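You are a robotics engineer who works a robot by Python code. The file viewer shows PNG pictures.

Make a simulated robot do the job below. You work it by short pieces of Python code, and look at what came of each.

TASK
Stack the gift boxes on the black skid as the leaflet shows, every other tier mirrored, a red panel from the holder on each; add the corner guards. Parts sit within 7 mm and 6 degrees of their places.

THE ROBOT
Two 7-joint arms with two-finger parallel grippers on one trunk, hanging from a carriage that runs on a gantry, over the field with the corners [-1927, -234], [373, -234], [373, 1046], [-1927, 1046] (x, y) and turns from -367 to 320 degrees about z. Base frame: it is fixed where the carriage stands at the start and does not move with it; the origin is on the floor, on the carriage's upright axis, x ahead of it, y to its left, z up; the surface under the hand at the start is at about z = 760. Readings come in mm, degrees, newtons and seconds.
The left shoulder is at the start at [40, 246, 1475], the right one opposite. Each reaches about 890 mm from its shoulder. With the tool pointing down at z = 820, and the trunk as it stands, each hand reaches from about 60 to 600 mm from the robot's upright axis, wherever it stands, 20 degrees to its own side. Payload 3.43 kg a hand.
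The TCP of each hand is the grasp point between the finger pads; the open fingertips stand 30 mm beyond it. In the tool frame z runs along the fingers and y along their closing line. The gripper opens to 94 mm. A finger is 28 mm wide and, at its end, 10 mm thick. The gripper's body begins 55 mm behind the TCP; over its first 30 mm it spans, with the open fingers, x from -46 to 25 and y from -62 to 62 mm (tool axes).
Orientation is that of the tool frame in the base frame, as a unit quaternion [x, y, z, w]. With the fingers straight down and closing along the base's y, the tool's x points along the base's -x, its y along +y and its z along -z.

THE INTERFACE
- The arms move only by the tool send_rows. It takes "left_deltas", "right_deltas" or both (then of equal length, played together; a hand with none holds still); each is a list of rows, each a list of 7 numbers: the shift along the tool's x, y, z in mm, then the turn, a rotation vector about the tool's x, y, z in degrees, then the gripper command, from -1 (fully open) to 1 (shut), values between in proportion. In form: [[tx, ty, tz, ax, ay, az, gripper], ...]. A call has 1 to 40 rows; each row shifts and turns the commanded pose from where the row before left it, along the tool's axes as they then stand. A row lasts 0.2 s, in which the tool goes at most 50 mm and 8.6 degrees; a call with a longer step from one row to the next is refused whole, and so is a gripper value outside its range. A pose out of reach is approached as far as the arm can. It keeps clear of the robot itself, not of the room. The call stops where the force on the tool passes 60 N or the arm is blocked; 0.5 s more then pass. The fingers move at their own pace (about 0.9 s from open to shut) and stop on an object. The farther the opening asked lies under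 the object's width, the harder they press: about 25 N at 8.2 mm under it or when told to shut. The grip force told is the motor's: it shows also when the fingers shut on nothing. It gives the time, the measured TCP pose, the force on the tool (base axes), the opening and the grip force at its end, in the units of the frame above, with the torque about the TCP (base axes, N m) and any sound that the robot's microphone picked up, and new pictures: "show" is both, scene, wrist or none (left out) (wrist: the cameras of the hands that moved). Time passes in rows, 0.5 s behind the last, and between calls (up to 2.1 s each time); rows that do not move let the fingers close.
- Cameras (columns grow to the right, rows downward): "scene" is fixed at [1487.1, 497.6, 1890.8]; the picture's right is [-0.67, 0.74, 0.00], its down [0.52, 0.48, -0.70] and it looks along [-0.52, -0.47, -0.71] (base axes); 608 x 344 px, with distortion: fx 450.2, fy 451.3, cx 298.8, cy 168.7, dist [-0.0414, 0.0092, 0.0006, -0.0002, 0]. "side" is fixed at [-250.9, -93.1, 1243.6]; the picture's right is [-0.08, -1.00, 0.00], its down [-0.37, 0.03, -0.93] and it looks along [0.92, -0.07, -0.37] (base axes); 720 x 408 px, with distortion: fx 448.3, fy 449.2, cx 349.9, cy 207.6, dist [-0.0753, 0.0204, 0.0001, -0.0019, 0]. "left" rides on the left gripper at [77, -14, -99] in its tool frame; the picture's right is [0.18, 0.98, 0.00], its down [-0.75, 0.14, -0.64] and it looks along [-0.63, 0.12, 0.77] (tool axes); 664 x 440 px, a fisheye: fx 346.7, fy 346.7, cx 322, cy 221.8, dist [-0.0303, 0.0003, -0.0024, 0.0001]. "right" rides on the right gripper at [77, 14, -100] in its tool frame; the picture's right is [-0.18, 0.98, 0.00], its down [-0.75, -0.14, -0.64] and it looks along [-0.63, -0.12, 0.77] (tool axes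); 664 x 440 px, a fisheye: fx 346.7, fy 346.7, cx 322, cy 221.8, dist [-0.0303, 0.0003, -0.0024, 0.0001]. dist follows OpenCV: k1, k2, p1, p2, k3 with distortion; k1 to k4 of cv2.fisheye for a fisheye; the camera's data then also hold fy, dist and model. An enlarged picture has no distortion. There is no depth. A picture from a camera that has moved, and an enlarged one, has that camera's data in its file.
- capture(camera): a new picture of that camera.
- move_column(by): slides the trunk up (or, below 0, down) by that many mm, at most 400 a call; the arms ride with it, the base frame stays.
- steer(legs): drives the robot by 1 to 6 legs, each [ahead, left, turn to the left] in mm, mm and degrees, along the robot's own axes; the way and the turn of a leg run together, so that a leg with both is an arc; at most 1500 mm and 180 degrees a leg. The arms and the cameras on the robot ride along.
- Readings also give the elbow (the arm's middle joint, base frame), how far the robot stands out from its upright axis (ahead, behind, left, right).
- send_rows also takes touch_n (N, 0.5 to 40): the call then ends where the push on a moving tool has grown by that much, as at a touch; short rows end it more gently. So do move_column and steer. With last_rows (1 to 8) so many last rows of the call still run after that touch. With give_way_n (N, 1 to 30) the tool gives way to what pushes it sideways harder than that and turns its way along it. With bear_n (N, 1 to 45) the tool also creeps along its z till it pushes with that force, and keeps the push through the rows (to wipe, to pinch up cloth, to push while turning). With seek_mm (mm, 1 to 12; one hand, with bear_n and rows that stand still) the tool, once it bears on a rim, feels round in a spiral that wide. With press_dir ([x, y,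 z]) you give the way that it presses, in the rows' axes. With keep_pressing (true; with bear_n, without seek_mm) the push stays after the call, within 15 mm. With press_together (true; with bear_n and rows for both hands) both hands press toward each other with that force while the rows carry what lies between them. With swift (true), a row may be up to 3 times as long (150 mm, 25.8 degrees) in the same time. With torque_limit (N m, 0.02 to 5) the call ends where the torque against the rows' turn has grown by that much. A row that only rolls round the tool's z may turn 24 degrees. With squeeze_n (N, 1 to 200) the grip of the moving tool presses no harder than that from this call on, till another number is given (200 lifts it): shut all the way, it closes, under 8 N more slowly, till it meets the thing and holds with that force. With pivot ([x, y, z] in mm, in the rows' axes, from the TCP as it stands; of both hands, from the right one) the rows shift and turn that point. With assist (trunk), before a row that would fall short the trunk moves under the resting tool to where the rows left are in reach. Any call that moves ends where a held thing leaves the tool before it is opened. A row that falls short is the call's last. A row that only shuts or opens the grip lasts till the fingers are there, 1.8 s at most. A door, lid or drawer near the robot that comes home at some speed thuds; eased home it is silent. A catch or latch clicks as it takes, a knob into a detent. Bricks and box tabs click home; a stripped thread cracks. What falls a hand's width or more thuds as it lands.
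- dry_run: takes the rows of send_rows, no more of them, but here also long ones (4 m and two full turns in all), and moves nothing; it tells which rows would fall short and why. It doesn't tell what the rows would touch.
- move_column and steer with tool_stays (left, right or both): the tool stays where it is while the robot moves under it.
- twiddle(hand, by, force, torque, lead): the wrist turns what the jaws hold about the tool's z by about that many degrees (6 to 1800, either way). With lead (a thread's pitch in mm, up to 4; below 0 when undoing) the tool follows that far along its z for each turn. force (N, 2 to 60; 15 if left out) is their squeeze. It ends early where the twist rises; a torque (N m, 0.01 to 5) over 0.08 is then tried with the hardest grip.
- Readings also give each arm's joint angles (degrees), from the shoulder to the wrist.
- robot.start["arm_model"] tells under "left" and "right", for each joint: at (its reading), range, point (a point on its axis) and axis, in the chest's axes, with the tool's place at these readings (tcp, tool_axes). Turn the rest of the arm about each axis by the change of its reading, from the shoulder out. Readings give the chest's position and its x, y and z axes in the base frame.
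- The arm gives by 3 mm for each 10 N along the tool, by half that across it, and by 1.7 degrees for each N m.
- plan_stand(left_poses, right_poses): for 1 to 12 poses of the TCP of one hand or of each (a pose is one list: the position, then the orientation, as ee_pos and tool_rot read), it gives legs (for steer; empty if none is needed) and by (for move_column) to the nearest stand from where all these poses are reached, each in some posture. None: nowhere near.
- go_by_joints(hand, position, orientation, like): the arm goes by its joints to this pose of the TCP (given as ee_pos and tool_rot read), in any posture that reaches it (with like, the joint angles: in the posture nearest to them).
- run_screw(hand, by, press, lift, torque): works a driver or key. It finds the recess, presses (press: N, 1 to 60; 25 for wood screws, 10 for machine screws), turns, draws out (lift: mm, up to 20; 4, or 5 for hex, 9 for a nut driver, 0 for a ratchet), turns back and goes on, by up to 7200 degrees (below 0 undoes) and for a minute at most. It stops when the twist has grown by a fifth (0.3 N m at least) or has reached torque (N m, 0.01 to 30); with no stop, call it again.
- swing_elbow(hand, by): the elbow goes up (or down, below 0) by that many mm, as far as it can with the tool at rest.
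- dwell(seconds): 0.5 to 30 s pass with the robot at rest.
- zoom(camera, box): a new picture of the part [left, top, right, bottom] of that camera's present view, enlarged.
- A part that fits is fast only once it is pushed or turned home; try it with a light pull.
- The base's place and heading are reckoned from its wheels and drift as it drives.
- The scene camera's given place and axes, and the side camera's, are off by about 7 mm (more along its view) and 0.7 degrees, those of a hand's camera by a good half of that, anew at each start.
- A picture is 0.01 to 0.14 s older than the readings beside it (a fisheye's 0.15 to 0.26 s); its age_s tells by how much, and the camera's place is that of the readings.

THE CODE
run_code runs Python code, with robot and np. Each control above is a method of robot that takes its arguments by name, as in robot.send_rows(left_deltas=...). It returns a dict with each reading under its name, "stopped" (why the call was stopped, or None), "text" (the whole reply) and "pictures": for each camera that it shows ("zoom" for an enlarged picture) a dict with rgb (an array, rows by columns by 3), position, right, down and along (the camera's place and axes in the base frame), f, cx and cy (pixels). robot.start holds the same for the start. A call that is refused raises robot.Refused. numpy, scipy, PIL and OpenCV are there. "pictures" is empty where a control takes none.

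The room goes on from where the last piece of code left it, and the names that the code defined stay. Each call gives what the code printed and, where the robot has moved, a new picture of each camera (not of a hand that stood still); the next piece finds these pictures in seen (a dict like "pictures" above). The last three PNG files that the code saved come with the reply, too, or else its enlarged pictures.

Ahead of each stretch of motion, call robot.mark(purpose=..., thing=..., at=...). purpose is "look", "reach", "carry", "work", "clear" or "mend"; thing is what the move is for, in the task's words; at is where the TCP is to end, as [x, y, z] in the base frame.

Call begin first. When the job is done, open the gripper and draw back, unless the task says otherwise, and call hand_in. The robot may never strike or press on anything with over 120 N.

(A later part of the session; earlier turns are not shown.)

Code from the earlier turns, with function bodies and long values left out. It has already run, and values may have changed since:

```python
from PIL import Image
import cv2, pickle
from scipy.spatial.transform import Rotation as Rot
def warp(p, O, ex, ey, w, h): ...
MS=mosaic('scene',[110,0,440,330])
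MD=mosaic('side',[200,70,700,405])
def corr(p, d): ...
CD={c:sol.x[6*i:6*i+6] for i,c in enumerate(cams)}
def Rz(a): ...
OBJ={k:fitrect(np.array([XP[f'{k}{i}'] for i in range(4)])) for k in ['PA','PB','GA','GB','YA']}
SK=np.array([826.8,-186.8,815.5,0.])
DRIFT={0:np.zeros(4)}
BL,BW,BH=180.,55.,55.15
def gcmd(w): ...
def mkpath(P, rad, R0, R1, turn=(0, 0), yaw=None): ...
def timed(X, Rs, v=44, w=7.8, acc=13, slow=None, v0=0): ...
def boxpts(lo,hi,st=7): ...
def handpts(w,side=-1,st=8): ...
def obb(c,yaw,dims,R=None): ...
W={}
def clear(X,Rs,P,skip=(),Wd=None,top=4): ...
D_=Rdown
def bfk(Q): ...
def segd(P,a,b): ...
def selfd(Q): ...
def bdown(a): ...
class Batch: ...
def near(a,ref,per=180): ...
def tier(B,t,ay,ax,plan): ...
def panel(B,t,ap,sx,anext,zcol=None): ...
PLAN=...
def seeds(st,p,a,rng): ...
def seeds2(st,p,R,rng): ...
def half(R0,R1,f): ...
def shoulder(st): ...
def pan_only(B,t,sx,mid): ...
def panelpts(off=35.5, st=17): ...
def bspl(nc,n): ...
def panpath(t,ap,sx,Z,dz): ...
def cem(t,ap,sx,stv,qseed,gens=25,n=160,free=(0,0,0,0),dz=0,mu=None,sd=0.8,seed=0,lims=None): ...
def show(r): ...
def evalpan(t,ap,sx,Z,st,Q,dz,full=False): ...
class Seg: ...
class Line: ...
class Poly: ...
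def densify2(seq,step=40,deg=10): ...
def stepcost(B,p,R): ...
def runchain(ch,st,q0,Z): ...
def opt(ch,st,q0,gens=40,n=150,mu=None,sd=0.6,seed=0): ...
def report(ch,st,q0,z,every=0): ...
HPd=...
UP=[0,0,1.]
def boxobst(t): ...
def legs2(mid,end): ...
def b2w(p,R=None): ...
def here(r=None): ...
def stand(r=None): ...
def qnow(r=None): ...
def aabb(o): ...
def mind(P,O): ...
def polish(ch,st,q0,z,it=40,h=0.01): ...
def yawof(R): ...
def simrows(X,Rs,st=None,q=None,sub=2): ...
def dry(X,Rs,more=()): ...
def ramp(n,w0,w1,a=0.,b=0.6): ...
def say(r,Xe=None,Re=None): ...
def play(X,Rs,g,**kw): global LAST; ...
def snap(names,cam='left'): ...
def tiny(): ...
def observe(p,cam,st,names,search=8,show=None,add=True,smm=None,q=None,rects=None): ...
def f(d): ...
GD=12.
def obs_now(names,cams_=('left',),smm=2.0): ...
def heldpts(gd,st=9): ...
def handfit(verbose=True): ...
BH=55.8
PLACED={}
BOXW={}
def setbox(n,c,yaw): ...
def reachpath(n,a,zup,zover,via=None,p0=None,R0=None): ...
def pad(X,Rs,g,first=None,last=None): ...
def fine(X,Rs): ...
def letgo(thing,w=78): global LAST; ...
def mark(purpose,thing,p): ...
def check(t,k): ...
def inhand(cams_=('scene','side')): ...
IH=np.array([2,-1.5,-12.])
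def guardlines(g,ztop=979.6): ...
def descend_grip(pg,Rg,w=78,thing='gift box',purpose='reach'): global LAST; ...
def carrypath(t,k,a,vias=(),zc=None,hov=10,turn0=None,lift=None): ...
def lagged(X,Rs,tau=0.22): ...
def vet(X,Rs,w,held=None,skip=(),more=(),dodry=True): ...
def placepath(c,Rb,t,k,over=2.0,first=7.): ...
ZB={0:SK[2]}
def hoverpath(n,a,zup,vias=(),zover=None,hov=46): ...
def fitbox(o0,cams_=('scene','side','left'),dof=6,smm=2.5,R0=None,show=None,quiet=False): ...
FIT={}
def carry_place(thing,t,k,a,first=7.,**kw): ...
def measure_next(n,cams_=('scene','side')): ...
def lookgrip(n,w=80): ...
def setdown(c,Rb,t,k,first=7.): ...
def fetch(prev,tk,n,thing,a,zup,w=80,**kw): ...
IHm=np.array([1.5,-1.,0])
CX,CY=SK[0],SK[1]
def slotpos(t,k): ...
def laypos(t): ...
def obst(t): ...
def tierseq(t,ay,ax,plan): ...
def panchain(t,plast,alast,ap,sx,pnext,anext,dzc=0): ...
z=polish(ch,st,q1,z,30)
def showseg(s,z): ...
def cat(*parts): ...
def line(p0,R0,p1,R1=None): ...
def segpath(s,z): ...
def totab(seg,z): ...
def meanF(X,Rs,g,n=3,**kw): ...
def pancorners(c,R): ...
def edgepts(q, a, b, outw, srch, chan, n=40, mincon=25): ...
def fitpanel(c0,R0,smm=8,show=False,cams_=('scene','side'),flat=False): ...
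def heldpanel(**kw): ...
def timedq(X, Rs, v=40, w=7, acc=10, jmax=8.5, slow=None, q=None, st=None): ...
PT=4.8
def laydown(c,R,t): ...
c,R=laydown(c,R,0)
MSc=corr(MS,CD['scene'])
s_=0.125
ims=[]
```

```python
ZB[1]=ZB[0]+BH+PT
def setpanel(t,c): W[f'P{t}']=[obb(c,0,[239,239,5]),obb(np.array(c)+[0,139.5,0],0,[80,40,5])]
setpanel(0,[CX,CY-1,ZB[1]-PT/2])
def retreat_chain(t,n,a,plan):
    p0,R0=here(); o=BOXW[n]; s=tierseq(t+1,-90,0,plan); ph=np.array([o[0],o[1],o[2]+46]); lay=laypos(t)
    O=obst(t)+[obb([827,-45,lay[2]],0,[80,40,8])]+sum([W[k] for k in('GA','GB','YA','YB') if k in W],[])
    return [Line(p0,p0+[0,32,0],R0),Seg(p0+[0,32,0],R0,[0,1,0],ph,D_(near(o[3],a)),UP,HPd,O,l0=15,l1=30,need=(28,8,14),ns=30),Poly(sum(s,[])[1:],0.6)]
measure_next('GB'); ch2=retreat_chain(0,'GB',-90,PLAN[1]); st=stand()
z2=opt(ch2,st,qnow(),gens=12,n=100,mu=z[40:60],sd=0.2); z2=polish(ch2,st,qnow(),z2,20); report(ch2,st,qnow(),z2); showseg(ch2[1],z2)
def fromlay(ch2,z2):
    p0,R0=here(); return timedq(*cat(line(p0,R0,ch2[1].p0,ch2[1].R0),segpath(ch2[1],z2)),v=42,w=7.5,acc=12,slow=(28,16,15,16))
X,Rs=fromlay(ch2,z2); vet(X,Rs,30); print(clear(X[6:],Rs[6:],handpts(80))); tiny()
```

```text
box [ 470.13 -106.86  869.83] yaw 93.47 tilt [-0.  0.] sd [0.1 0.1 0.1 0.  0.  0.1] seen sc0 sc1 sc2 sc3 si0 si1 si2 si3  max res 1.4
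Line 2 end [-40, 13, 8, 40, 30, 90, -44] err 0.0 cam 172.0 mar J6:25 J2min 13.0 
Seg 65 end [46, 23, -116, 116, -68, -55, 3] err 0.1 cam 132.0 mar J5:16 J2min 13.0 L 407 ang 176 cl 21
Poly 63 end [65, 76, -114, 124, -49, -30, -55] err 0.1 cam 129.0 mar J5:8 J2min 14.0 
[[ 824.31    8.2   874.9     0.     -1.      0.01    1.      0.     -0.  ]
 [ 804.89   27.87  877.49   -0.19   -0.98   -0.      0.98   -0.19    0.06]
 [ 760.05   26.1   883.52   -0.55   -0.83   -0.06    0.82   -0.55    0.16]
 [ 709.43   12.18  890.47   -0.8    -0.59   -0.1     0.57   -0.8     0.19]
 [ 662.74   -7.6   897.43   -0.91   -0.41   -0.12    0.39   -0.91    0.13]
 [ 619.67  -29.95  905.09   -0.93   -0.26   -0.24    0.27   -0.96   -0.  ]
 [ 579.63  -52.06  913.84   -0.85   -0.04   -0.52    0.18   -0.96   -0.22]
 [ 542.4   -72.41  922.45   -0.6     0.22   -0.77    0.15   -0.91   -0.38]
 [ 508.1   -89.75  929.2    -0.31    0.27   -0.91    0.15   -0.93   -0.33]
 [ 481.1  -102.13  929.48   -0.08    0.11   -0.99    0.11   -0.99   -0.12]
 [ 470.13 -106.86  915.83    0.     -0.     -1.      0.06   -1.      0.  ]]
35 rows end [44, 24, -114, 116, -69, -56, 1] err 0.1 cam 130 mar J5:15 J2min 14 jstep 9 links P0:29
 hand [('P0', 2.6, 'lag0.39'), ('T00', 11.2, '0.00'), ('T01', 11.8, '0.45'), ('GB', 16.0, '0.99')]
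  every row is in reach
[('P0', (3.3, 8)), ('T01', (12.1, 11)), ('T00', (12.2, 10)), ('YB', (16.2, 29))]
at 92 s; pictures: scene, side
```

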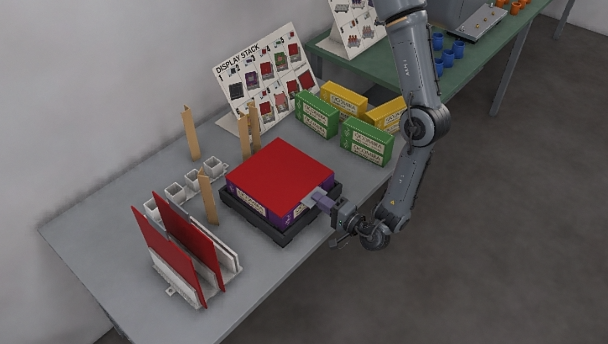

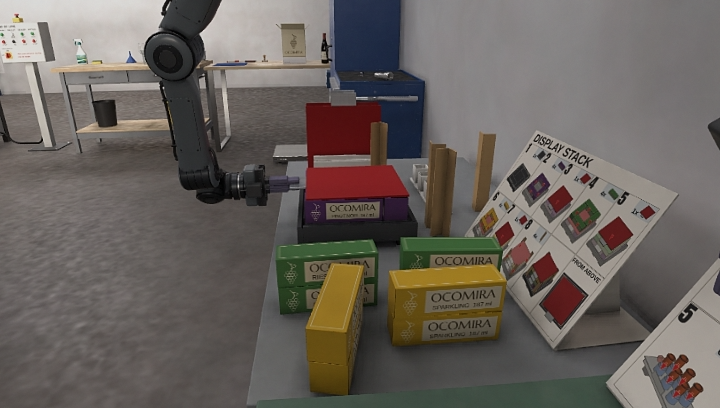

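```python
def fps(P,n):
    i=[int(np.argmax(np.linalg.norm(P-P.mean(0),axis=1)))]; d=np.linalg.norm(P-P[i[0]],axis=1)
    for _ in range(n-1): i.append(int(d.argmax())); d=np.minimum(d,np.linalg.norm(P-P[i[-1]],axis=1))
    return P[i]
corn=lambda lo,hi:boxpts(lo,hi,1000)
def handset(w): return np.vstack([fps(handpts(w),90),corn([55,-36,-135],[100,8,-80]),boxpts([55,-36,-80],[100,8,-80],12)[::2],corn([-46,-62,-85],[25,62,-55]),corn([-14,-w/2-10,29],[14,w/2+10,30])[1::2],[[0,0,30],[14,0,30],[-14,0,30]]])
HPd=handset(80); HPn=handset(6); print(len(HPd))
def segrun(s,B,Z):
    X,Rs=s.path(Z); pen=0; E=[]
    for i in range(s.ns):
        pen=pen+stepcost(B,X[:,i],Rs[:,i])
        if i%2==0: Ps=np.einsum('nij,nkj->nki',B.Rb,bfk(B.Q)[2])+B.o[:,None]; E.append(np.stack([Ps[:,3],Ps[:,3]*.67+Ps[:,4]*.33,Ps[:,3]*.33+Ps[:,4]*.67,Ps[:,4],Ps[:,5]],1))
    P=np.einsum('nsij,mj->nsmi',Rs[:,::2].astype(np.float32),s.pts,optimize=True)+X[:,::2,None].astype(np.float32); cl=mind(P,s.O).min(-1)
    lk=mind(np.stack(E,1),s.O).min(-1)-58
    pen=pen+(np.maximum(s.need-cl,0)**2).sum(1)*0.06+(np.maximum(35-lk,0)**2).sum(1)*0.04
    L=np.linalg.norm(np.diff(X,axis=1),axis=2).sum(1); ang=np.degrees(np.linalg.norm(np.diff(Rs,axis=1),axis=(2,3))/np.sqrt(2)).sum(1)
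    s.info=(L,ang,cl); return pen+L*0.04+ang*0.12+np.linalg.norm(np.diff(X,2,axis=1),axis=2).sum(1)*0.08
Seg.run=segrun
ch2=retreat_chain(0,'GB',-90,PLAN[1]); z2=opt(ch2,st,qnow(),gens=20,n=100,mu=z2,sd=0.25); z2=polish(ch2,st,qnow(),z2,20); report(ch2,st,qnow(),z2); showseg(ch2[1],z2)
X,Rs=fromlay(ch2,z2); vet(X,Rs,30); F=lagged(X,Rs); print(clear(X[6:],Rs[6:],handpts(80)),clear(F[0][35:],F[1][35:],handpts(80))); tiny()
```

```text
138
Line 2 end [-40, 13, 8, 40, 30, 90, -44] err 0.0 cam 172.0 mar J6:25 J2min 13.0 
Seg 67 end [46, 23, -116, 116, -68, -55, 3] err 0.2 cam 132.0 mar J5:16 J2min 13.0 L 405 ang 178 cl 22
Poly 63 end [65, 76, -114, 124, -49, -30, -55] err 0.1 cam 129.0 mar J5:8 J2min 14.0 
[[ 824.31    8.2   874.9     0.     -1.      0.01    1.      0.     -0.  ]
 [ 807.42   23.83  883.21   -0.21   -0.98    0.01    0.98   -0.21    0.08]
 [ 767.71   24.85  900.02   -0.6    -0.8    -0.03    0.78   -0.59    0.2 ]
 [ 721.26   14.8   913.55   -0.83   -0.55   -0.06    0.52   -0.81    0.27]
 [ 676.29   -2.65  919.79   -0.91   -0.41   -0.07    0.38   -0.89    0.24]
 [ 633.19  -23.73  922.53   -0.93   -0.31   -0.19    0.3    -0.95    0.11]
 [ 591.93  -45.18  925.12   -0.87   -0.1    -0.49    0.19   -0.97   -0.13]
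 [ 552.26  -65.92  927.8    -0.64    0.18   -0.74    0.13   -0.93   -0.33]
 [ 514.11  -85.34  929.88   -0.35    0.26   -0.9     0.14   -0.94   -0.32]
 [ 483.02 -100.64  927.95   -0.1     0.11   -0.99    0.1    -0.99   -0.12]
 [ 470.13 -106.86  915.83    0.     -0.     -1.      0.06   -1.      0.  ]]
36 rows end [44, 24, -114, 116, -69, -56, 1] err 0.1 cam 130 mar J5:15 J2min 14 jstep 9 links P0:45
 hand [('P0', 10.7, 'lag0.09'), ('T00', 11.2, '0.00'), ('GB', 16.0, '0.99'), ('T01', 29.9, '0.52')]
  every row is in reach
[('YB', (16.2, 30)), ('P0', (18.4, 11)), ('GB', (20.3, 30)), ('T01', (30.1, 14))] [('YB', (16.3, 164)), ('P0', (18.6, 57)), ('GB', (20.4, 164)), ('T01', (30.0, 69))]
at 92 s; pictures: scene, side
```

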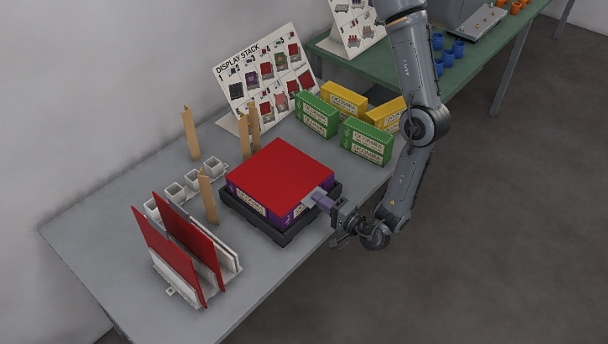

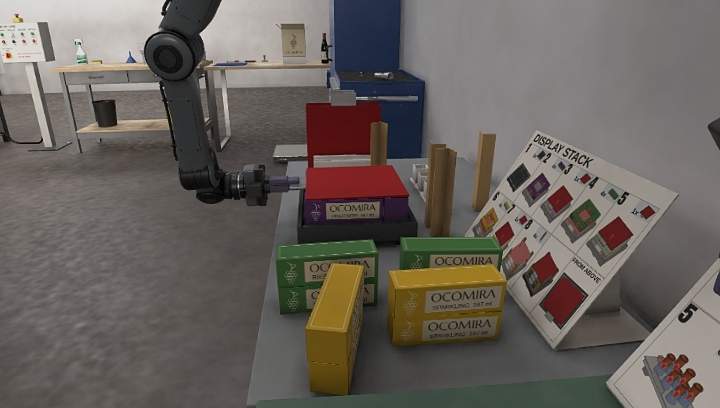

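```python
def handfine(w,st=3):
    h=w/2; P=[]
    for s in(1,-1): P+=[boxpts([-14.5,h,0],[14.5,h+11.5,30],st)*[1,s,1],boxpts([-15,h,-66],[15,h+16.5,1],st)*[1,s,1]]
    return np.vstack(P+[boxpts([-23,-49,-85],[23,49,-53],st),boxpts([-47,-25,-115],[-20,25,-60],st*2)])
def gripclear(n,o,a,shift,gd,w):
    R=D_(near(o[3],a)); pg=np.array([o[0],o[1],o[2]-gd])-R[:,0]*shift; X=pg+np.linspace(0,70,15)[:,None]*np.array([0,0,1.])
    return clear(X,np.array([R]*15),handfine(w),skip=[n,n[:2],n[:2]+'2','table'],top=2)
for sh in(0,12,18,24):
    print(sh,[gripclear('GB',BOXW['GB'],-90,sh,12,w)[0] for w in(72,78)],[gripclear('GB2',BOXW['GB']-[0,0,BH,0],-90,sh,gd,76)[0] for gd in(12,-6)])
for n in('GA','YA'): print(n,gripclear(n,OBJ[n]-[0,0,BH,0],-90,0,12,80))
print('YB',[gripclear('YB',OBJ['YB']-[0,0,BH,0],a,0,12,80) for a in(0,180)])
```

```text
0 [('YB', (-1.1, 0)), ('YB', (-3.1, 0))] [('YB2', (-4.6, 0)), ('YB', (-2.6, 0))]
12 [('YB', (0.9, 0)), ('YB', (0.0, 0))] [('YB2', (-1.7, 0)), ('YB', (0.3, 0))]
18 [('YB', (6.6, 0)), ('YB', (5.8, 0))] [('YB', (1.9, 0)), ('YB', (3.8, 0))]
24 [('YB', (12.4, 0)), ('YB', (11.5, 0))] [('YB', (5.7, 0)), ('YB', (6.6, 0))]
GA [('YA2', (23.0, 0)), ('YA', (25.0, 0))]
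YA [('GA2', (26.8, 0)), ('GA', (28.8, 0))]
YB [[('YA2', (28.3, 0)), ('YA', (30.4, 0))], [('YA2', (28.3, 0)), ('YA', (30.4, 0))]]
at 92 s; pictures: none, as the robot has not moved
```

```python
PLAN[1]=[('GB',3),('GB2',2),('GA',0),('GA2',1)]
GRIP={'GB':(24,12),'GB2':(26,-7)}
def gripof(n): return GRIP.get(n,(0,12))
def hoverpt(n,a):
    o=BOXW[n]; R=D_(near(o[3],a)); return np.array([o[0],o[1],o[2]+46])-R[:,0]*gripof(n)[0],R
def retreat_chain(t,n,a,plan):
    p0,R0=here(); s=tierseq(t+1,-90,0,plan); ph,Rh=hoverpt(n,a); lay=laypos(t)
    O=obst(t)+[obb([827,-45,lay[2]],0,[80,40,8])]+sum([W[k] for k in('GA','GB','YA','YB') if k in W],[])
    return [Line(p0,p0+[0,32,0],R0),Seg(p0+[0,32,0],R0,[0,1,0],ph,Rh,UP,HPd,O,l0=15,l1=30,need=(28,8,14),ns=30),Poly(sum(s,[])[1:],0.6)]
def lookgrip(n,w=80):
    global IH,IHm,GD
    sh,gd=gripof(n); o=BOXW[n]; c2,R2=fitbox(o,cams_=('left',),smm=6,dof=3); p0,R0=here(); e=R0.T@(c2-p0); n_l=FIT['n']
    print('  hand cam - earlier',(c2-o[:3]).round(1),'box in hand',e.round(1))
    if np.linalg.norm(c2-o[:3])>7 or n_l<3 or FIT['res']>3 or abs(near(yawof(R2),o[3])-o[3])>1.5: print('  not as expected'); return False
    Rg=D_(near(yawof(R2),yawof(R0))); GD=gd; IH=np.array([sh,-1.,-gd]); IHm=np.array([sh,-0.7,0])
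    return descend_grip(np.r_[c2[:2],o[2]-gd]-Rg[:,0]*sh,Rg,w)
def heldpts(gd=None,st=9): return boxpts([-BL/2+IH[0],-BW/2,-GD],[BL/2+IH[0],BW/2,BH-GD],st)
ch2=retreat_chain(0,'GB',-90,PLAN[1]); z2=polish(ch2,st,qnow(),z2,15); report(ch2,st,qnow(),z2)
X,Rs=fromlay(ch2,z2); ok,a,b=vet(X,Rs,30); F=lagged(X,Rs); cl=clear(F[0][35:],F[1][35:],handpts(80)); print(cl)
if ok and min(a.values())>9 and cl[0][1][0]>14:
    letgo('red panel',30); X,Rs=fromlay(ch2,z2); mark('reach','green gift box',ch2[1].p1-[0,0,58]); r=play(X,Rs,ramp(len(X)-1,30,78,0.45,0.8))
    c,R=fitpanel(np.array([CX,CY,ZB[1]-PT/2]),np.eye(3),smm=4)
tiny()
```

```text
Line 2 end [-40, 13, 8, 40, 30, 90, -44] err 0.0 cam 172.0 mar J6:25 J2min 13.0 
Seg 67 end [44, 21, -117, 117, -69, -58, 6] err 0.2 cam 129.0 mar J5:15 J2min 13.0 L 398 ang 179 cl 22
Poly 60 end [62, 76, -111, 124, -50, -30, -55] err 0.1 cam 130.0 mar J5:8 J2min 14.0 
37 rows end [42, 23, -115, 117, -70, -59, 4] err 0.1 cam 127 mar J5:14 J2min 14 jstep 9 links P0:51
 hand [('P0', 10.8, 'lag0.08'), ('T00', 11.2, '0.00'), ('GB', 16.0, '0.99'), ('skid', 30.7, '0.00')]
  every row is in reach
[('GB', (20.4, 169)), ('YB', (21.5, 169)), ('P0', (23.3, 58)), ('T01', (38.5, 60))]
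t 93.4 stop None p [825.9 -23.2 875. ] yaw 0.07 F [1.0, 0.6, -0.2] T [0.0, -0.01, -0.03] w 29.7 gf 0.1 q [-40, 15, 5, 45, 32, 84, -44] chest z 1472.3 left joints allow a turn about the tool's z of: [130.0, -260.0] stops so far: 1, the hardest at 68 N
t 101.3 stop None p [467.4 -83.9 914.5] yaw -86.36 F [0.0, -0.3, 0.0] T [-0.03, -0.02, 0.04] w 77.7 gf 0.1 q [39, 24, -111, 116, -71, -60, 1] chest z 1472.5 | off [-1.28 -1.02 -1.32] rot [ 0.25 -0.07  0.16] left joints allow a turn about the tool's z of: [200.0, -360.0] stops so far: 1, the hardest at 68 N
  panel [ 827.73 -186.49  874.21] d [ 0.65 -1.42  0.05  0.    0.01  0.16] sd [0.1 0.1 0.1 0.1 0.1 0. ] edges [('sc', 1.0), ('sc', 1.0), ('sc', 0.7), ('sc', 1.0), ('si', 1.0), ('si', 0.8), ('si', 0.6)] res 1.0
at 101 s; pictures: scene, left, side
```

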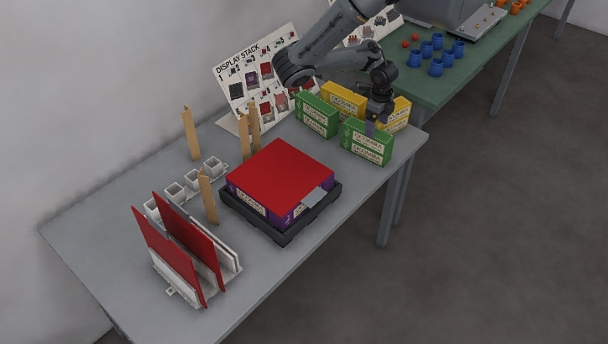

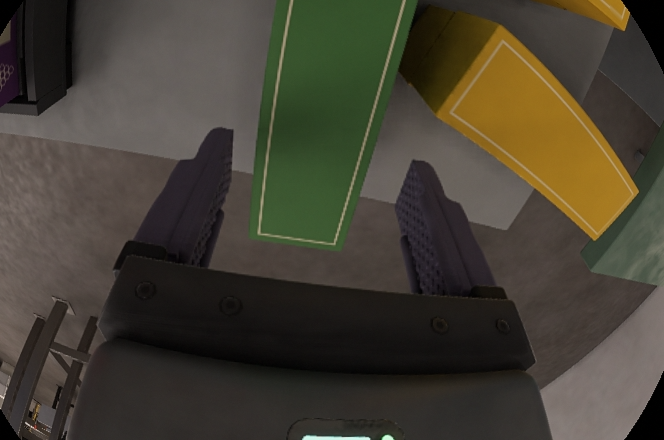

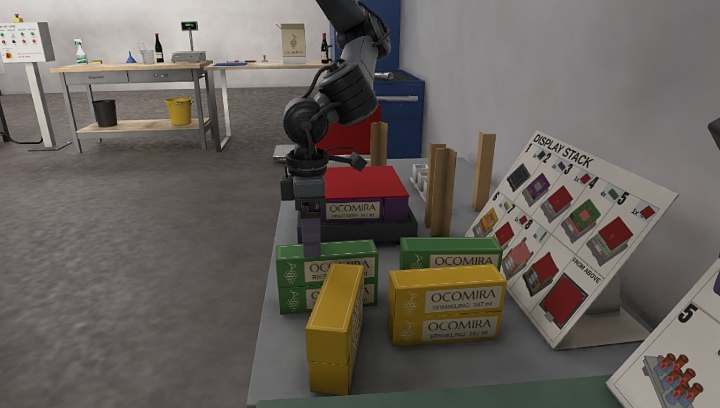

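```python
def carrypath(t,k,a,vias=(),zc=None,hov=10,turn0=None,lift=None):
    p0,R0=here(); q=slotpos(t,k); zh=q[2]+BH-GD+BH+hov; zc=zc or zh+10; Rg=D_(a+SK[3]); pe=np.r_[q[:2]-(Rg@IHm)[:2],zh]
    zl=lift or zc; h0=zl-p0[2]
    P=[p0,[p0[0],p0[1],zl]]+[np.r_[v,zc][:3] for v in vias]+[[pe[0],pe[1],zc],pe]
    d=[np.linalg.norm(np.array(P[i+1])-P[i]) for i in range(len(P)-1)]
    rad=[(min(32,h0*0.3),min(45,d[1]*0.48))]+[(min(70,d[i]*0.5),min(70,d[i+1]*0.5)) for i in range(1,len(P)-3)]+[(min(60,d[-2]*0.48),zc-zh)]
    X,Rs=mkpath(P,rad,R0,Rg,turn=(turn0 or h0-10,25),yaw=a+SK[3]-yawof(R0)); return timedq(X,Rs,v=44,w=7.8,acc=13,jmax=10,slow=(6,10,0,30))
BIAS=np.array([0,-0.6,0])
def placepath(c,Rb,t,k,over=2.0,first=7.):
    p0,R0=here(); q=slotpos(t,k)+[0,0,BH]; q=q+BIAS*min(1,(c[2]-q[2])/60)
    Rt=Rz(near(SK[3]+90*k,yawof(Rb))); dR=Rt@Rb.T; p1=q+dR@(p0-c)-[0,0,over]; R1=dR@R0; h=p0[2]-p1[2]
    X,Rs=mkpath([p0,p1+[0,0,h-first*0.6],p1],[(1.5,first*0.4)],R0,R1,turn=(0,h-first)); return timed(X,Rs,v=5,acc=4,slow=(first,3.5,5,3))
if lookgrip('GB',78):
    del W['GB']; X,Rs=carrypath(1,3,-90,zc=950,hov=-36,lift=935); vet(X,Rs,60,heldpts())
tiny()
```

```text
box [ 472.35 -108.96  869.8 ] yaw 93.16 tilt [-0. -0.] sd [0.2 0.5 0.3 0.  0.  0.2] seen le0 le1 le2  max res 0.4
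  hand cam - earlier [ 2.2 -2.1 -0. ] box in hand [25.5 -3.3 44.6]
t 104.0 stop None p [471.3 -84.9 859. ] yaw -86.77 F [-0.2, 0.6, -0.4] T [0.01, 0.01, -0.01] w 77.7 gf 0.1 q [39, 25, -118, 107, -50, -57, -17] chest z 1472.5 | off [0.27 0.06 1.18] rot [0.32 0.01 0.06] left joints allow a turn about the tool's z of: [180.0, -360.0] stops so far: 1, the hardest at 68 N
t 105.4 stop None p [470.9 -84.5 859.1] yaw -86.93 F [0.0, -1.3, -0.1] T [-0.08, -0.04, 0.0] w 60.1 gf 24.4 q [39, 25, -118, 107, -50, -58, -17] chest z 1472.5 left joints allow a turn about the tool's z of: [180.0, -360.0] stops so far: 1, the hardest at 68 N
20 rows end [57, 94, -120, 106, -28, -12, -89] err 0.0 cam 124 mar J5:9 J2min 25 jstep 10 links YB:131
 hand [('YB', 14.3, '0.00'), ('GB2', 14.5, '0.00'), ('YB2', 21.3, '0.00'), ('P0', 33.5, '0.99')]
 held [('GB2', 0.6, '0.00'), ('P0', 19.7, '0.99'), ('YB2', 22.9, '0.00'), ('T03', 24.6, '0.99'), ('T00', 24.8, '0.99'), ('T02', 25.0, '0.99')]
  every row is in reach
at 105 s; pictures: scene, left, side
```

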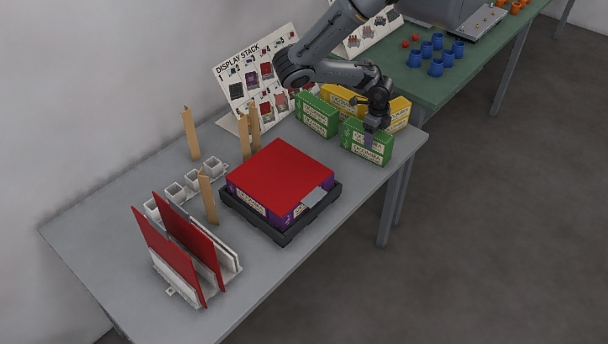

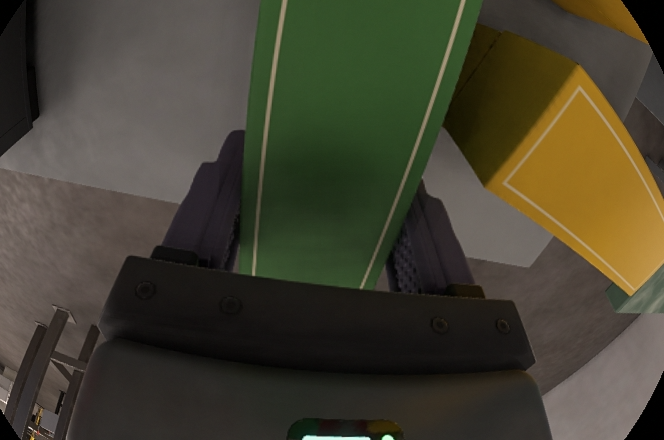

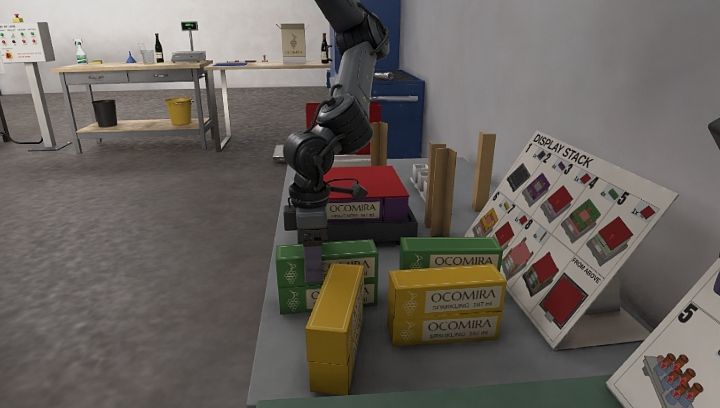

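```python
ok=carry_place('green gift box',1,3,-90,first=9,zc=952,hov=-34,lift=935); print(ok)
if ok: measure_next('GB2',('scene',))
tiny()
```

```text
t 109.8 stop None p [ 917.9 -132.   941.6] yaw -90.01 F [0.0, 0.2, -3.8] T [0.11, 0.02, -0.01] w 60.1 gf 25.3 q [54, 94, -116, 106, -28, -12, -88] chest z 1471.5 | off [-0.25 -0.56 -0.55] rot [-0.16  0.   -0.01] left joints allow a turn about the tool's z of: [80.0, -260.0] stops so far: 1, the hardest at 68 N
  box [ 916.89 -154.14  952.1 ] yaw -89.66 tilt [-0.16  0.22] sd [0.1 0.1 0.1 0.1 0.2 0.1] seen sc0 sc1 sc2 sc3 si0 si1 si2 si3  max res 0.8
  in hand [ 22.14   0.99 -10.44] yaw 0.35
  to target [  1.94  -1.33 -19.75]
t 111.8 stop stopped in row 7 (left hand): the force on the tool changed by as much as was asked; the commanded pose now lies on the row's line, as far along as the tool got p [ 919.9 -133.2  922.4] yaw -90.34 F [0.8, 0.4, -1.2] T [-0.04, -0.01, -0.01] w 60.1 gf 24.9 q [52, 90, -117, 102, -26, -11, -88] chest z 1471.4 | off [-0.12  0.3   3.28] rot [-0.16  0.06  0.02] left joints allow a turn about the tool's z of: [80.0, -260.0] stops so far: 1, the hardest at 68 N stopped in row 7 (left hand): the force on the tool changed by as much as was asked; the commanded pose now lies on the row's line, as far along as the tool got
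placed 1 3 [ 0.5  -0.91 56.26 -0.15]
True
  box [ 470.5  -106.51  813.98] yaw 94.74 tilt [-0.  0.] sd [0.3 0.2 0.3 0.  0.  0.1] seen sc0 sc1 sc2 sc3  max res 0.6
at 112 s; pictures: scene, left, side
```

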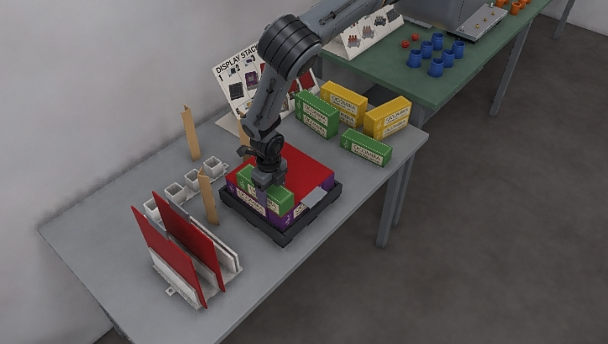

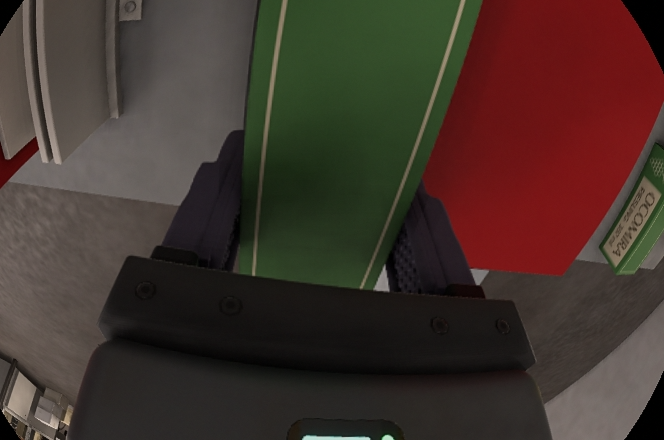

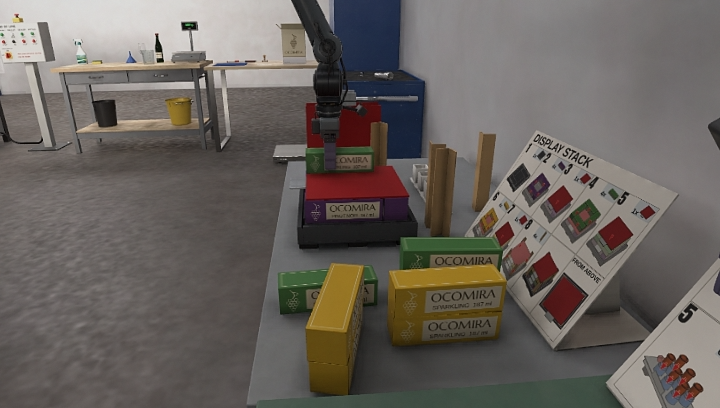

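```python
ZB[1]+=0.4
def hoverpath(n,a,zup,vias=(),zover=None,hov=46):
    p0,R0=here(); o=BOXW[n]; ph,Rh=hoverpt(n,a); ph=ph+[0,0,hov-46]; ay=near(o[3],a); zover=zover or max(ph[2]+14,zup); h0=zup-p0[2]
    P=[p0,np.r_[p0[:2],zup]]+[np.r_[v,zup][:3] for v in vias]+[np.r_[ph[:2],zover],ph]; d=[np.linalg.norm(P[i+1]-P[i]) for i in range(len(P)-1)]; hc=GD+38
    rad=[(min(22,h0-hc),min(45,d[1]*0.48))]+[(min(70,d[i]*0.5),min(70,d[i+1]*0.5)) for i in range(1,len(P)-3)]+[(min(60,d[-2]*0.48),min(40,d[-1]))]
    X,Rs=mkpath(P,rad,R0,Rh,turn=(hc+8,max(12,d[-1]-35)),yaw=ay-yawof(R0)); return timedq(X,Rs,v=44,w=7.8,acc=13,jmax=10,slow=(hc-5,24,max(0,d[-1]-25),20))
def fetch(prev,tk,n,thing,a,zup,w=80,mincl=7,**kw):
    X,Rs=hoverpath(n,a,zup,**kw); ok,cl,_=vet(X,Rs,w)
    if not ok or min(cl.values())<mincl: print('not clear'); return False
    letgo(prev,w); X,Rs=hoverpath(n,a,zup,**kw); mark('reach',thing,hoverpt(n,a)[0]-[0,0,46+gripof(n)[1]]); r=play(X,Rs,gcmd(w))
    if r['stopped']: return False
    ok=lookgrip(n,w)
    if ok: del W[n]
    return ok
print(gripclear('GB2',BOXW['GB2'],-90,26,-7,76))
ok=fetch('green gift box',(1,3),'GB2','green gift box',-90,995,w=76,zover=950,hov=55,mincl=6)
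if ok: X,Rs=carrypath(1,2,0,vias=[[700,-200]],zc=985,lift=960); vet(X,Rs,60,heldpts())
tiny()
```

```text
[('YB', (8.2, 0)), ('YB2', (12.2, 0))]
25 rows end [39, 25, -117, 109, -53, -59, -13] err 0.0 cam 124 mar J5:4 J2min 25 jstep 10 links T13:122
 hand [('T13', 9.8, 'lag0.13'), ('YB', 13.7, '0.98'), ('P0', 15.6, '0.00'), ('T00', 20.7, '0.00')]
  every row is in reach
t 112.5 stop None p [ 919.9 -133.4  922.3] yaw -90.34 F [0.4, 0.2, -0.8] T [0.01, 0.01, 0.0] w 76.4 gf 0.0 q [52, 90, -116, 102, -26, -11, -88] chest z 1471.5 left joints allow a turn about the tool's z of: [80.0, -260.0] stops so far: 1, the hardest at 68 N
t 117.9 stop None p [468.2 -80.6 868.8] yaw -85.07 F [-0.1, 0.4, 1.1] T [-0.04, -0.01, 0.0] w 76.4 gf 0.2 q [40, 24, -118, 109, -53, -59, -12] chest z 1471.0 | off [-0.15 -0.03 -0.17] rot [-0.08  0.08  0.19] left joints allow a turn about the tool's z of: [190.0, -360.0] stops so far: 1, the hardest at 68 N
  box [ 473.65 -107.4   813.96] yaw 94.69 tilt [-0.  0.] sd [0.2 0.5 0.3 0.  0.  0.2] seen le0 le1 le2  max res 0.6
  hand cam - earlier [ 3.2 -0.9 -0. ] box in hand [27.1 -3.2 54.9]
t 120.5 stop None p [473.2 -81.3 820.8] yaw -85.55 F [-0.2, -0.9, 0.1] T [0.01, 0.01, 0.04] w 76.4 gf 0.1 q [40, 22, -124, 101, -39, -54, -21] chest z 1471.0 | off [ 1.67  0.16 -0.17] rot [ 0.   -0.   -0.24] left joints allow a turn about the tool's z of: [170.0, -350.0] stops so far: 1, the hardest at 68 N
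t 121.7 stop None p [473.  -81.1 821. ] yaw -85.64 F [-0.3, 0.0, -0.3] T [-0.14, -0.08, -0.11] w 55.6 gf 24.4 q [40, 22, -124, 101, -39, -54, -22] chest z 1470.7 left joints allow a turn about the tool's z of: [170.0, -350.0] stops so far: 1, the hardest at 68 N
25 rows end [64, 81, -101, 111, -56, -16, 22] err 0.1 cam 124 mar J5:4 J2min 21 jstep 10 links YB:97
 hand [('YB', 6.6, '0.00'), ('YB2', 15.2, '0.00'), ('table', 31.5, '0.00'), ('T13', 45.8, '0.92')]
 held [('T13', -1.8, '0.81'), ('YB2', 25.8, '0.00'), ('P0', 25.9, '0.92'), ('YB', 28.4, '0.01'), ('T02', 30.8, '0.92'), ('T03', 30.8, '0.92')]
  every row is in reach
at 122 s; pictures: scene, left, side
```

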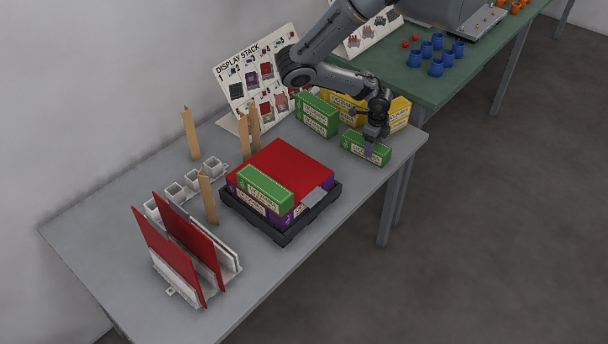

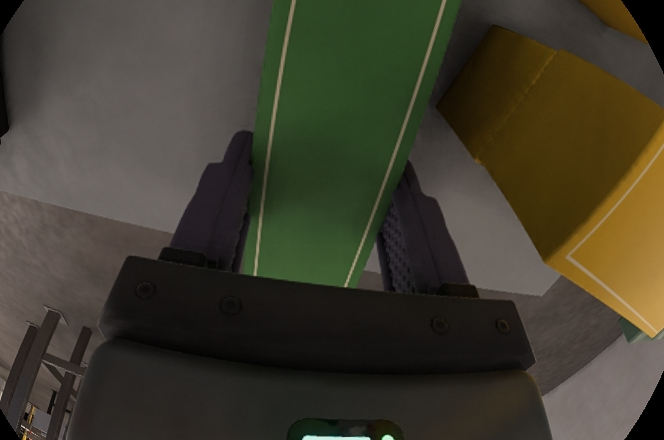

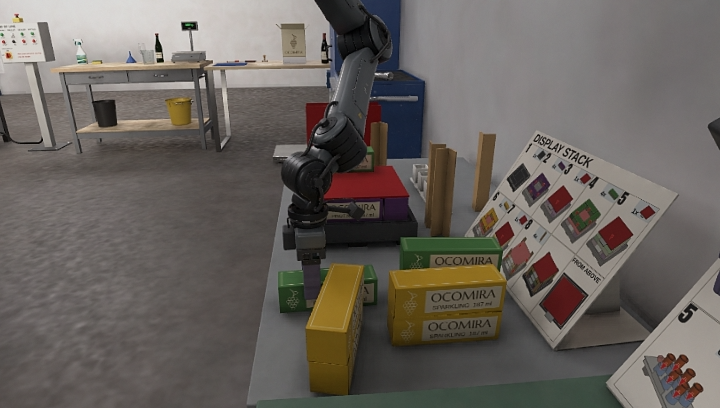

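```python
DRIFT[1]=DRIFT[1]+[-2.3,1.0,0,0]
def carry_place(thing,t,k,a,first=7.,mincl=9,own=(),**kw):
    X,Rs=carrypath(t,k,a,**kw); ok,ca,cb=vet(X,Rs,60,heldpts(),skip=own)
    if not ok or min(cb.values())<mincl or min(ca.values())<6: print('not clear'); return False
    mark('carry',thing,slotpos(t,k)+[0,0,BH-GD]); r=play(X,Rs,1.0)
    if r['stopped'] or r['left_width']<52 or r['left_ft_force'][2]>-1.8: print('check the grip'); return False
    c,Rb=inhand(); e=slotpos(t,k)+[0,0,BH]-c; print('  to target',e)
    if FIT['sd'][:3].max()>0.6 or FIT['res']>3.5 or np.abs(e[:2]).max()>8 or np.degrees(np.arccos(Rb[2,2]))>2.5: print('  unsure'); return False
    r=setdown(c,Rb,t,k,first); P=PLACED[t,k]
    return np.abs(P[:2]).max()<2 and abs(P[2]-BH)<1.2 and abs(P[3])<1
ok=carry_place('green gift box',1,2,0,vias=[[700,-190]],lift=975,hov=12); print(ok); tiny()
```

```text
23 rows end [70, 81, -107, 111, -56, -15, 22] err 0.1 cam 124 mar J5:2 J2min 18 jstep 10 links YB:96
 hand [('YB', 6.7, '0.00'), ('YB2', 15.5, '0.00'), ('table', 31.5, '0.00'), ('G2', 55.2, '0.99')]
 held [('T13', 12.5, '0.99'), ('YB2', 23.7, '0.00'), ('YB', 26.4, '0.01'), ('GA2', 44.1, '0.01'), ('GA', 46.1, 'lag0.26'), ('P0', 61.8, 'lag0.54')]
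  every row is in reach
t 126.8 stop None p [ 829.8 -278.  1004.1] yaw 0.10 F [0.7, 0.5, -4.1] T [-0.02, 0.13, 0.0] w 55.5 gf 24.9 q [68, 81, -105, 110, -56, -15, 22] chest z 1470.9 | off [-0.93 -0.48 -3.45] rot [ 0.11 -0.    0.1 ] left joints allow a turn about the tool's z of: [190.0, -150.0] stops so far: 1, the hardest at 68 N
  box [ 861.7  -276.03  998.22] yaw -0.25 tilt [0.16 0.09] sd [0.1 0.1 0.1 0.2 0.1 0.1] seen sc0 sc1 sc2 sc3 si0 si1 si2 si3  max res 1.2
  in hand [31.95 -1.91  5.89] yaw -0.35
  to target [ -5.02  -0.81 -65.46]
t 130.6 stop stopped in row 16 (left hand): the force on the tool changed by as much as was asked; the commanded pose now lies on the row's line, as far along as the tool got p [ 825.1 -279.1  939.3] yaw 0.10 F [-0.8, 0.9, -2.9] T [-0.04, 0.24, 0.01] w 55.5 gf 24.8 q [63, 74, -110, 102, -45, -16, 20] chest z 1473.1 | off [0.32 0.43 3.51] rot [ 0.16  0.09 -0.25] left joints allow a turn about the tool's z of: [200.0, -150.0] stops so far: 1, the hardest at 68 N stopped in row 16 (left hand): the force on the tool changed by as much as was asked; the commanded pose now lies on the row's line, as far along as the tool got
placed 1 2 [ 0.8   0.13 55.78 -0.24]
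True
at 131 s; pictures: scene, left, side
```

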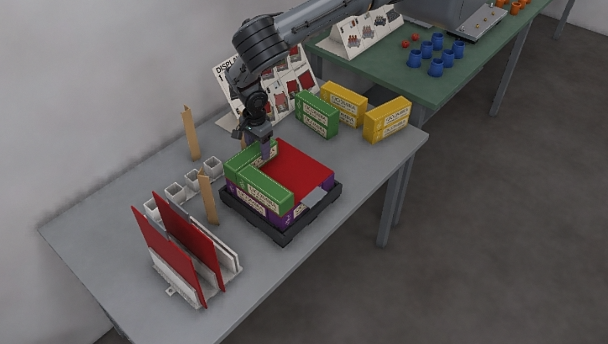

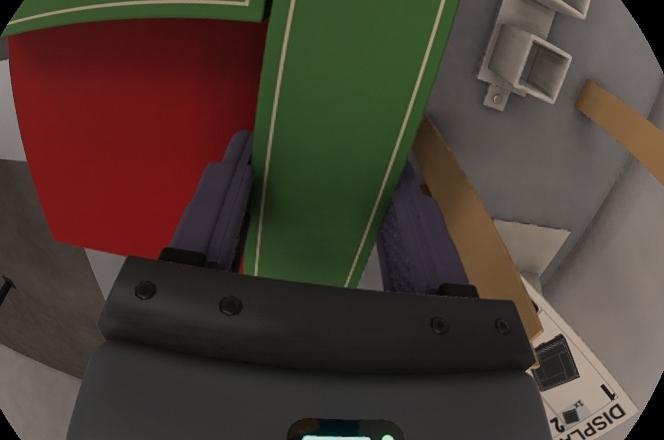

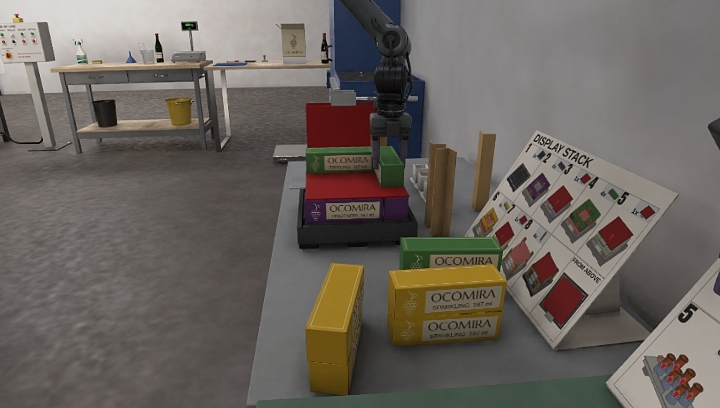

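```python
measure_next('GA')
ok=fetch('green gift box',None,'GA','green gift box',-90,992,w=80,vias=[[690,-270]],zover=950)
if ok: X,Rs=carrypath(1,0,0,lift=960,vias=[[640,-200]],hov=12); vet(X,Rs,60,heldpts())
tiny()
```

```text
box [ 472.27 -336.03  869.75] yaw 85.41 tilt [-0.01  0.  ] sd [0.1 0.1 0.1 0.  0.  0.1] seen sc0 sc1 sc2 sc3 si0 si1 si2 si3  max res 1.4
18 rows end [65, 20, -114, 93, -58, -24, -27] err 0.0 cam 160 mar J5:22 J2min 20 jstep 6 links G2:120
 hand [('T12', 9.9, '0.00'), ('GA', 20.3, '0.98'), ('G2', 32.6, '0.00'), ('P0', 32.7, '0.00')]
  every row is in reach
t 131.4 stop None p [ 826.2 -279.3  940.3] yaw 0.67 F [0.0, -0.2, 1.1] T [0.01, 0.0, 0.02] w 79.5 gf 0.1 q [63, 74, -110, 102, -45, -16, 21] chest z 1473.1 left joints allow a turn about the tool's z of: [200.0, -150.0] stops so far: 1, the hardest at 68 N
t 135.5 stop None p [ 472.6 -334.6  915.2] yaw -94.79 F [-0.1, -0.1, -0.7] T [0.0, -0.04, 0.0] w 79.5 gf 0.0 q [65, 20, -113, 93, -59, -25, -27] chest z 1470.6 | off [ 0.37  1.4  -0.55] rot [ 0.16 -0.01 -0.2 ] left joints allow a turn about the tool's z of: [160.0, -220.0] stops so far: 1, the hardest at 68 N
  box [ 471.25 -338.1   869.66] yaw 85.27 tilt [ 0. -0.] sd [0.2 0.6 0.3 0.  0.  0.2] seen le0 le1 le2  max res 0.7
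  hand cam - earlier [-1.  -2.1 -0.1] box in hand [ 3.7  1.1 45.5]
t 138.4 stop None p [ 469.8 -337.4  857.1] yaw -94.63 F [-0.2, 0.4, 0.6] T [0.03, 0.01, -0.03] w 79.5 gf 0.1 q [60, 17, -115, 82, -52, -24, -34] chest z 1470.6 | off [-1.41  0.67 -0.65] rot [ 0.08 -0.08  0.1 ] left joints allow a turn about the tool's z of: [160.0, -360.0] stops so far: 1, the hardest at 68 N
t 139.6 stop None p [ 470.2 -337.7  857.2] yaw -94.63 F [-1.3, 1.0, -0.4] T [0.17, -0.02, -0.05] w 60.5 gf 25.0 q [60, 17, -115, 82, -52, -24, -34] chest z 1470.6 left joints allow a turn about the tool's z of: [160.0, -360.0] stops so far: 1, the hardest at 68 N
20 rows end [55, 99, -119, 130, -31, -30, 9] err 0.0 cam 153 mar J4:10 J2min 17 jstep 7 links YA:137
 hand [('GA2', 12.7, '0.00'), ('YA', 32.5, '0.00'), ('YA2', 39.5, '0.00'), ('table', 67.7, '0.00')]
 held [('GA2', -1.3, '0.00'), ('T13', 12.7, '0.99'), ('T12', 29.6, 'lag0.63'), ('YA2', 45.6, '0.00'), ('YA', 47.6, '0.00'), ('leaf', 48.7, '0.00')]
  every row is in reach
at 140 s; pictures: scene, left, side
```

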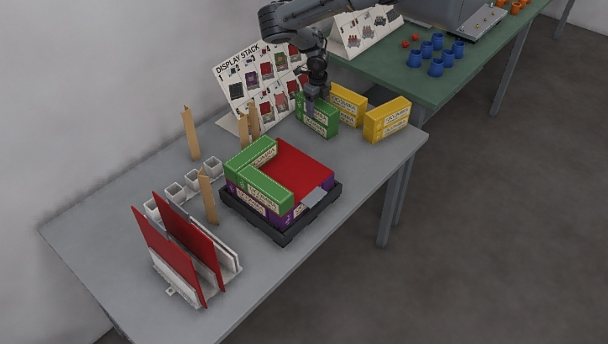

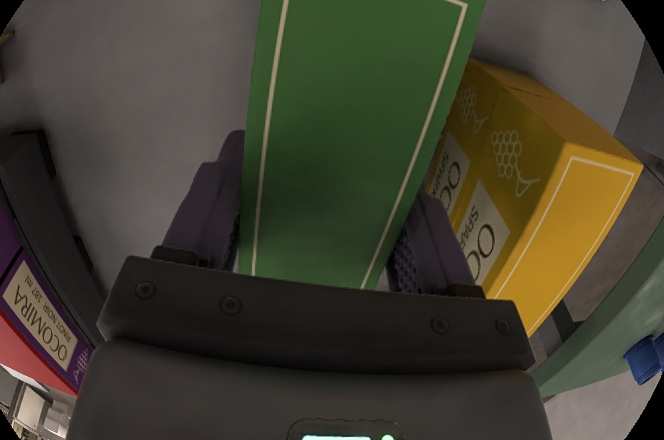

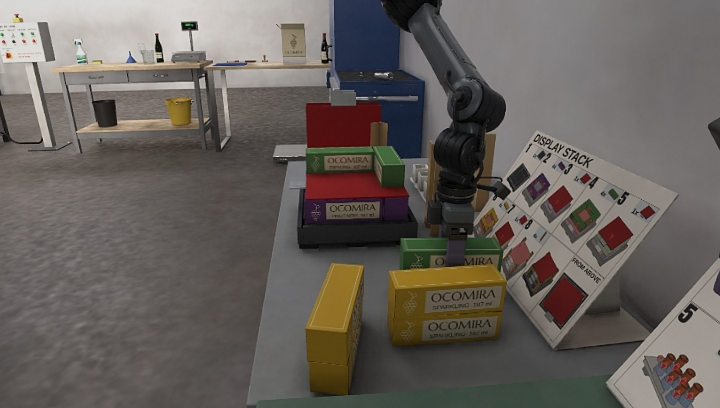

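```python
ok=carry_place('green gift box',1,0,0,lift=960,vias=[[640,-200]],hov=12,own=['GA2']); print(ok)
if ok: measure_next('GA2',('scene',))
tiny()
```

```text
20 rows end [55, 99, -119, 130, -31, -30, 9] err 0.0 cam 153 mar J4:10 J2min 17 jstep 7 links YA:137
 hand [('YA', 32.5, '0.00'), ('YA2', 39.5, '0.00'), ('table', 67.7, '0.00'), ('P0', 81.9, '0.99')]
 held [('T13', 12.7, '0.99'), ('T12', 29.6, 'lag0.63'), ('YA2', 45.6, '0.00'), ('YA', 47.6, '0.00'), ('leaf', 48.7, '0.00'), ('P0', 68.1, '0.99')]
  every row is in reach
t 144.1 stop None p [797.6 -94.7 987.5] yaw -0.13 F [0.7, -0.1, -3.4] T [-0.01, -0.03, -0.03] w 60.5 gf 25.5 q [52, 98, -116, 129, -31, -30, 9] chest z 1470.7 | off [ 0.12 -0.69 -1.05] rot [-0.11  0.23 -0.13] left joints allow a turn about the tool's z of: [180.0, -160.0] stops so far: 1, the hardest at 68 N
  box [ 798.76  -92.29 1000.44] yaw -0.14 tilt [-0.03  0.09] sd [0.1 0.1 0.1 0.2 0.  0.1] seen sc0 sc1 sc2 sc3 si0 si1 si2 si3  max res 0.5
  in hand [  1.11  -2.39 -12.95] yaw -0.01
  to target [ -1.29  -1.02 -67.69]
t 147.9 stop stopped in row 16 (left hand): the force on the tool changed by as much as was asked; the commanded pose now lies on the row's line, as far along as the tool got p [796.2 -96.9 921.2] yaw -0.13 F [0.1, 0.7, -3.7] T [-0.04, -0.03, -0.02] w 60.5 gf 24.8 q [47, 86, -120, 118, -20, -29, 9] chest z 1470.7 | off [-0.14 -0.58  4.2 ] rot [-0.03  0.09 -0.14] left joints allow a turn about the tool's z of: [180.0, -160.0] stops so far: 1, the hardest at 68 N stopped in row 16 (left hand): the force on the tool changed by as much as was asked; the commanded pose now lies on the row's line, as far along as the tool got
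placed 1 0 [ 0.   -1.23 55.75 -0.15]
True
  box [ 472.3  -335.89  813.89] yaw 83.94 tilt [-0.  0.] sd [0.3 0.2 0.3 0.  0.  0.2] seen sc1 sc2  max res 0.5
at 148 s; pictures: scene, left, side
```

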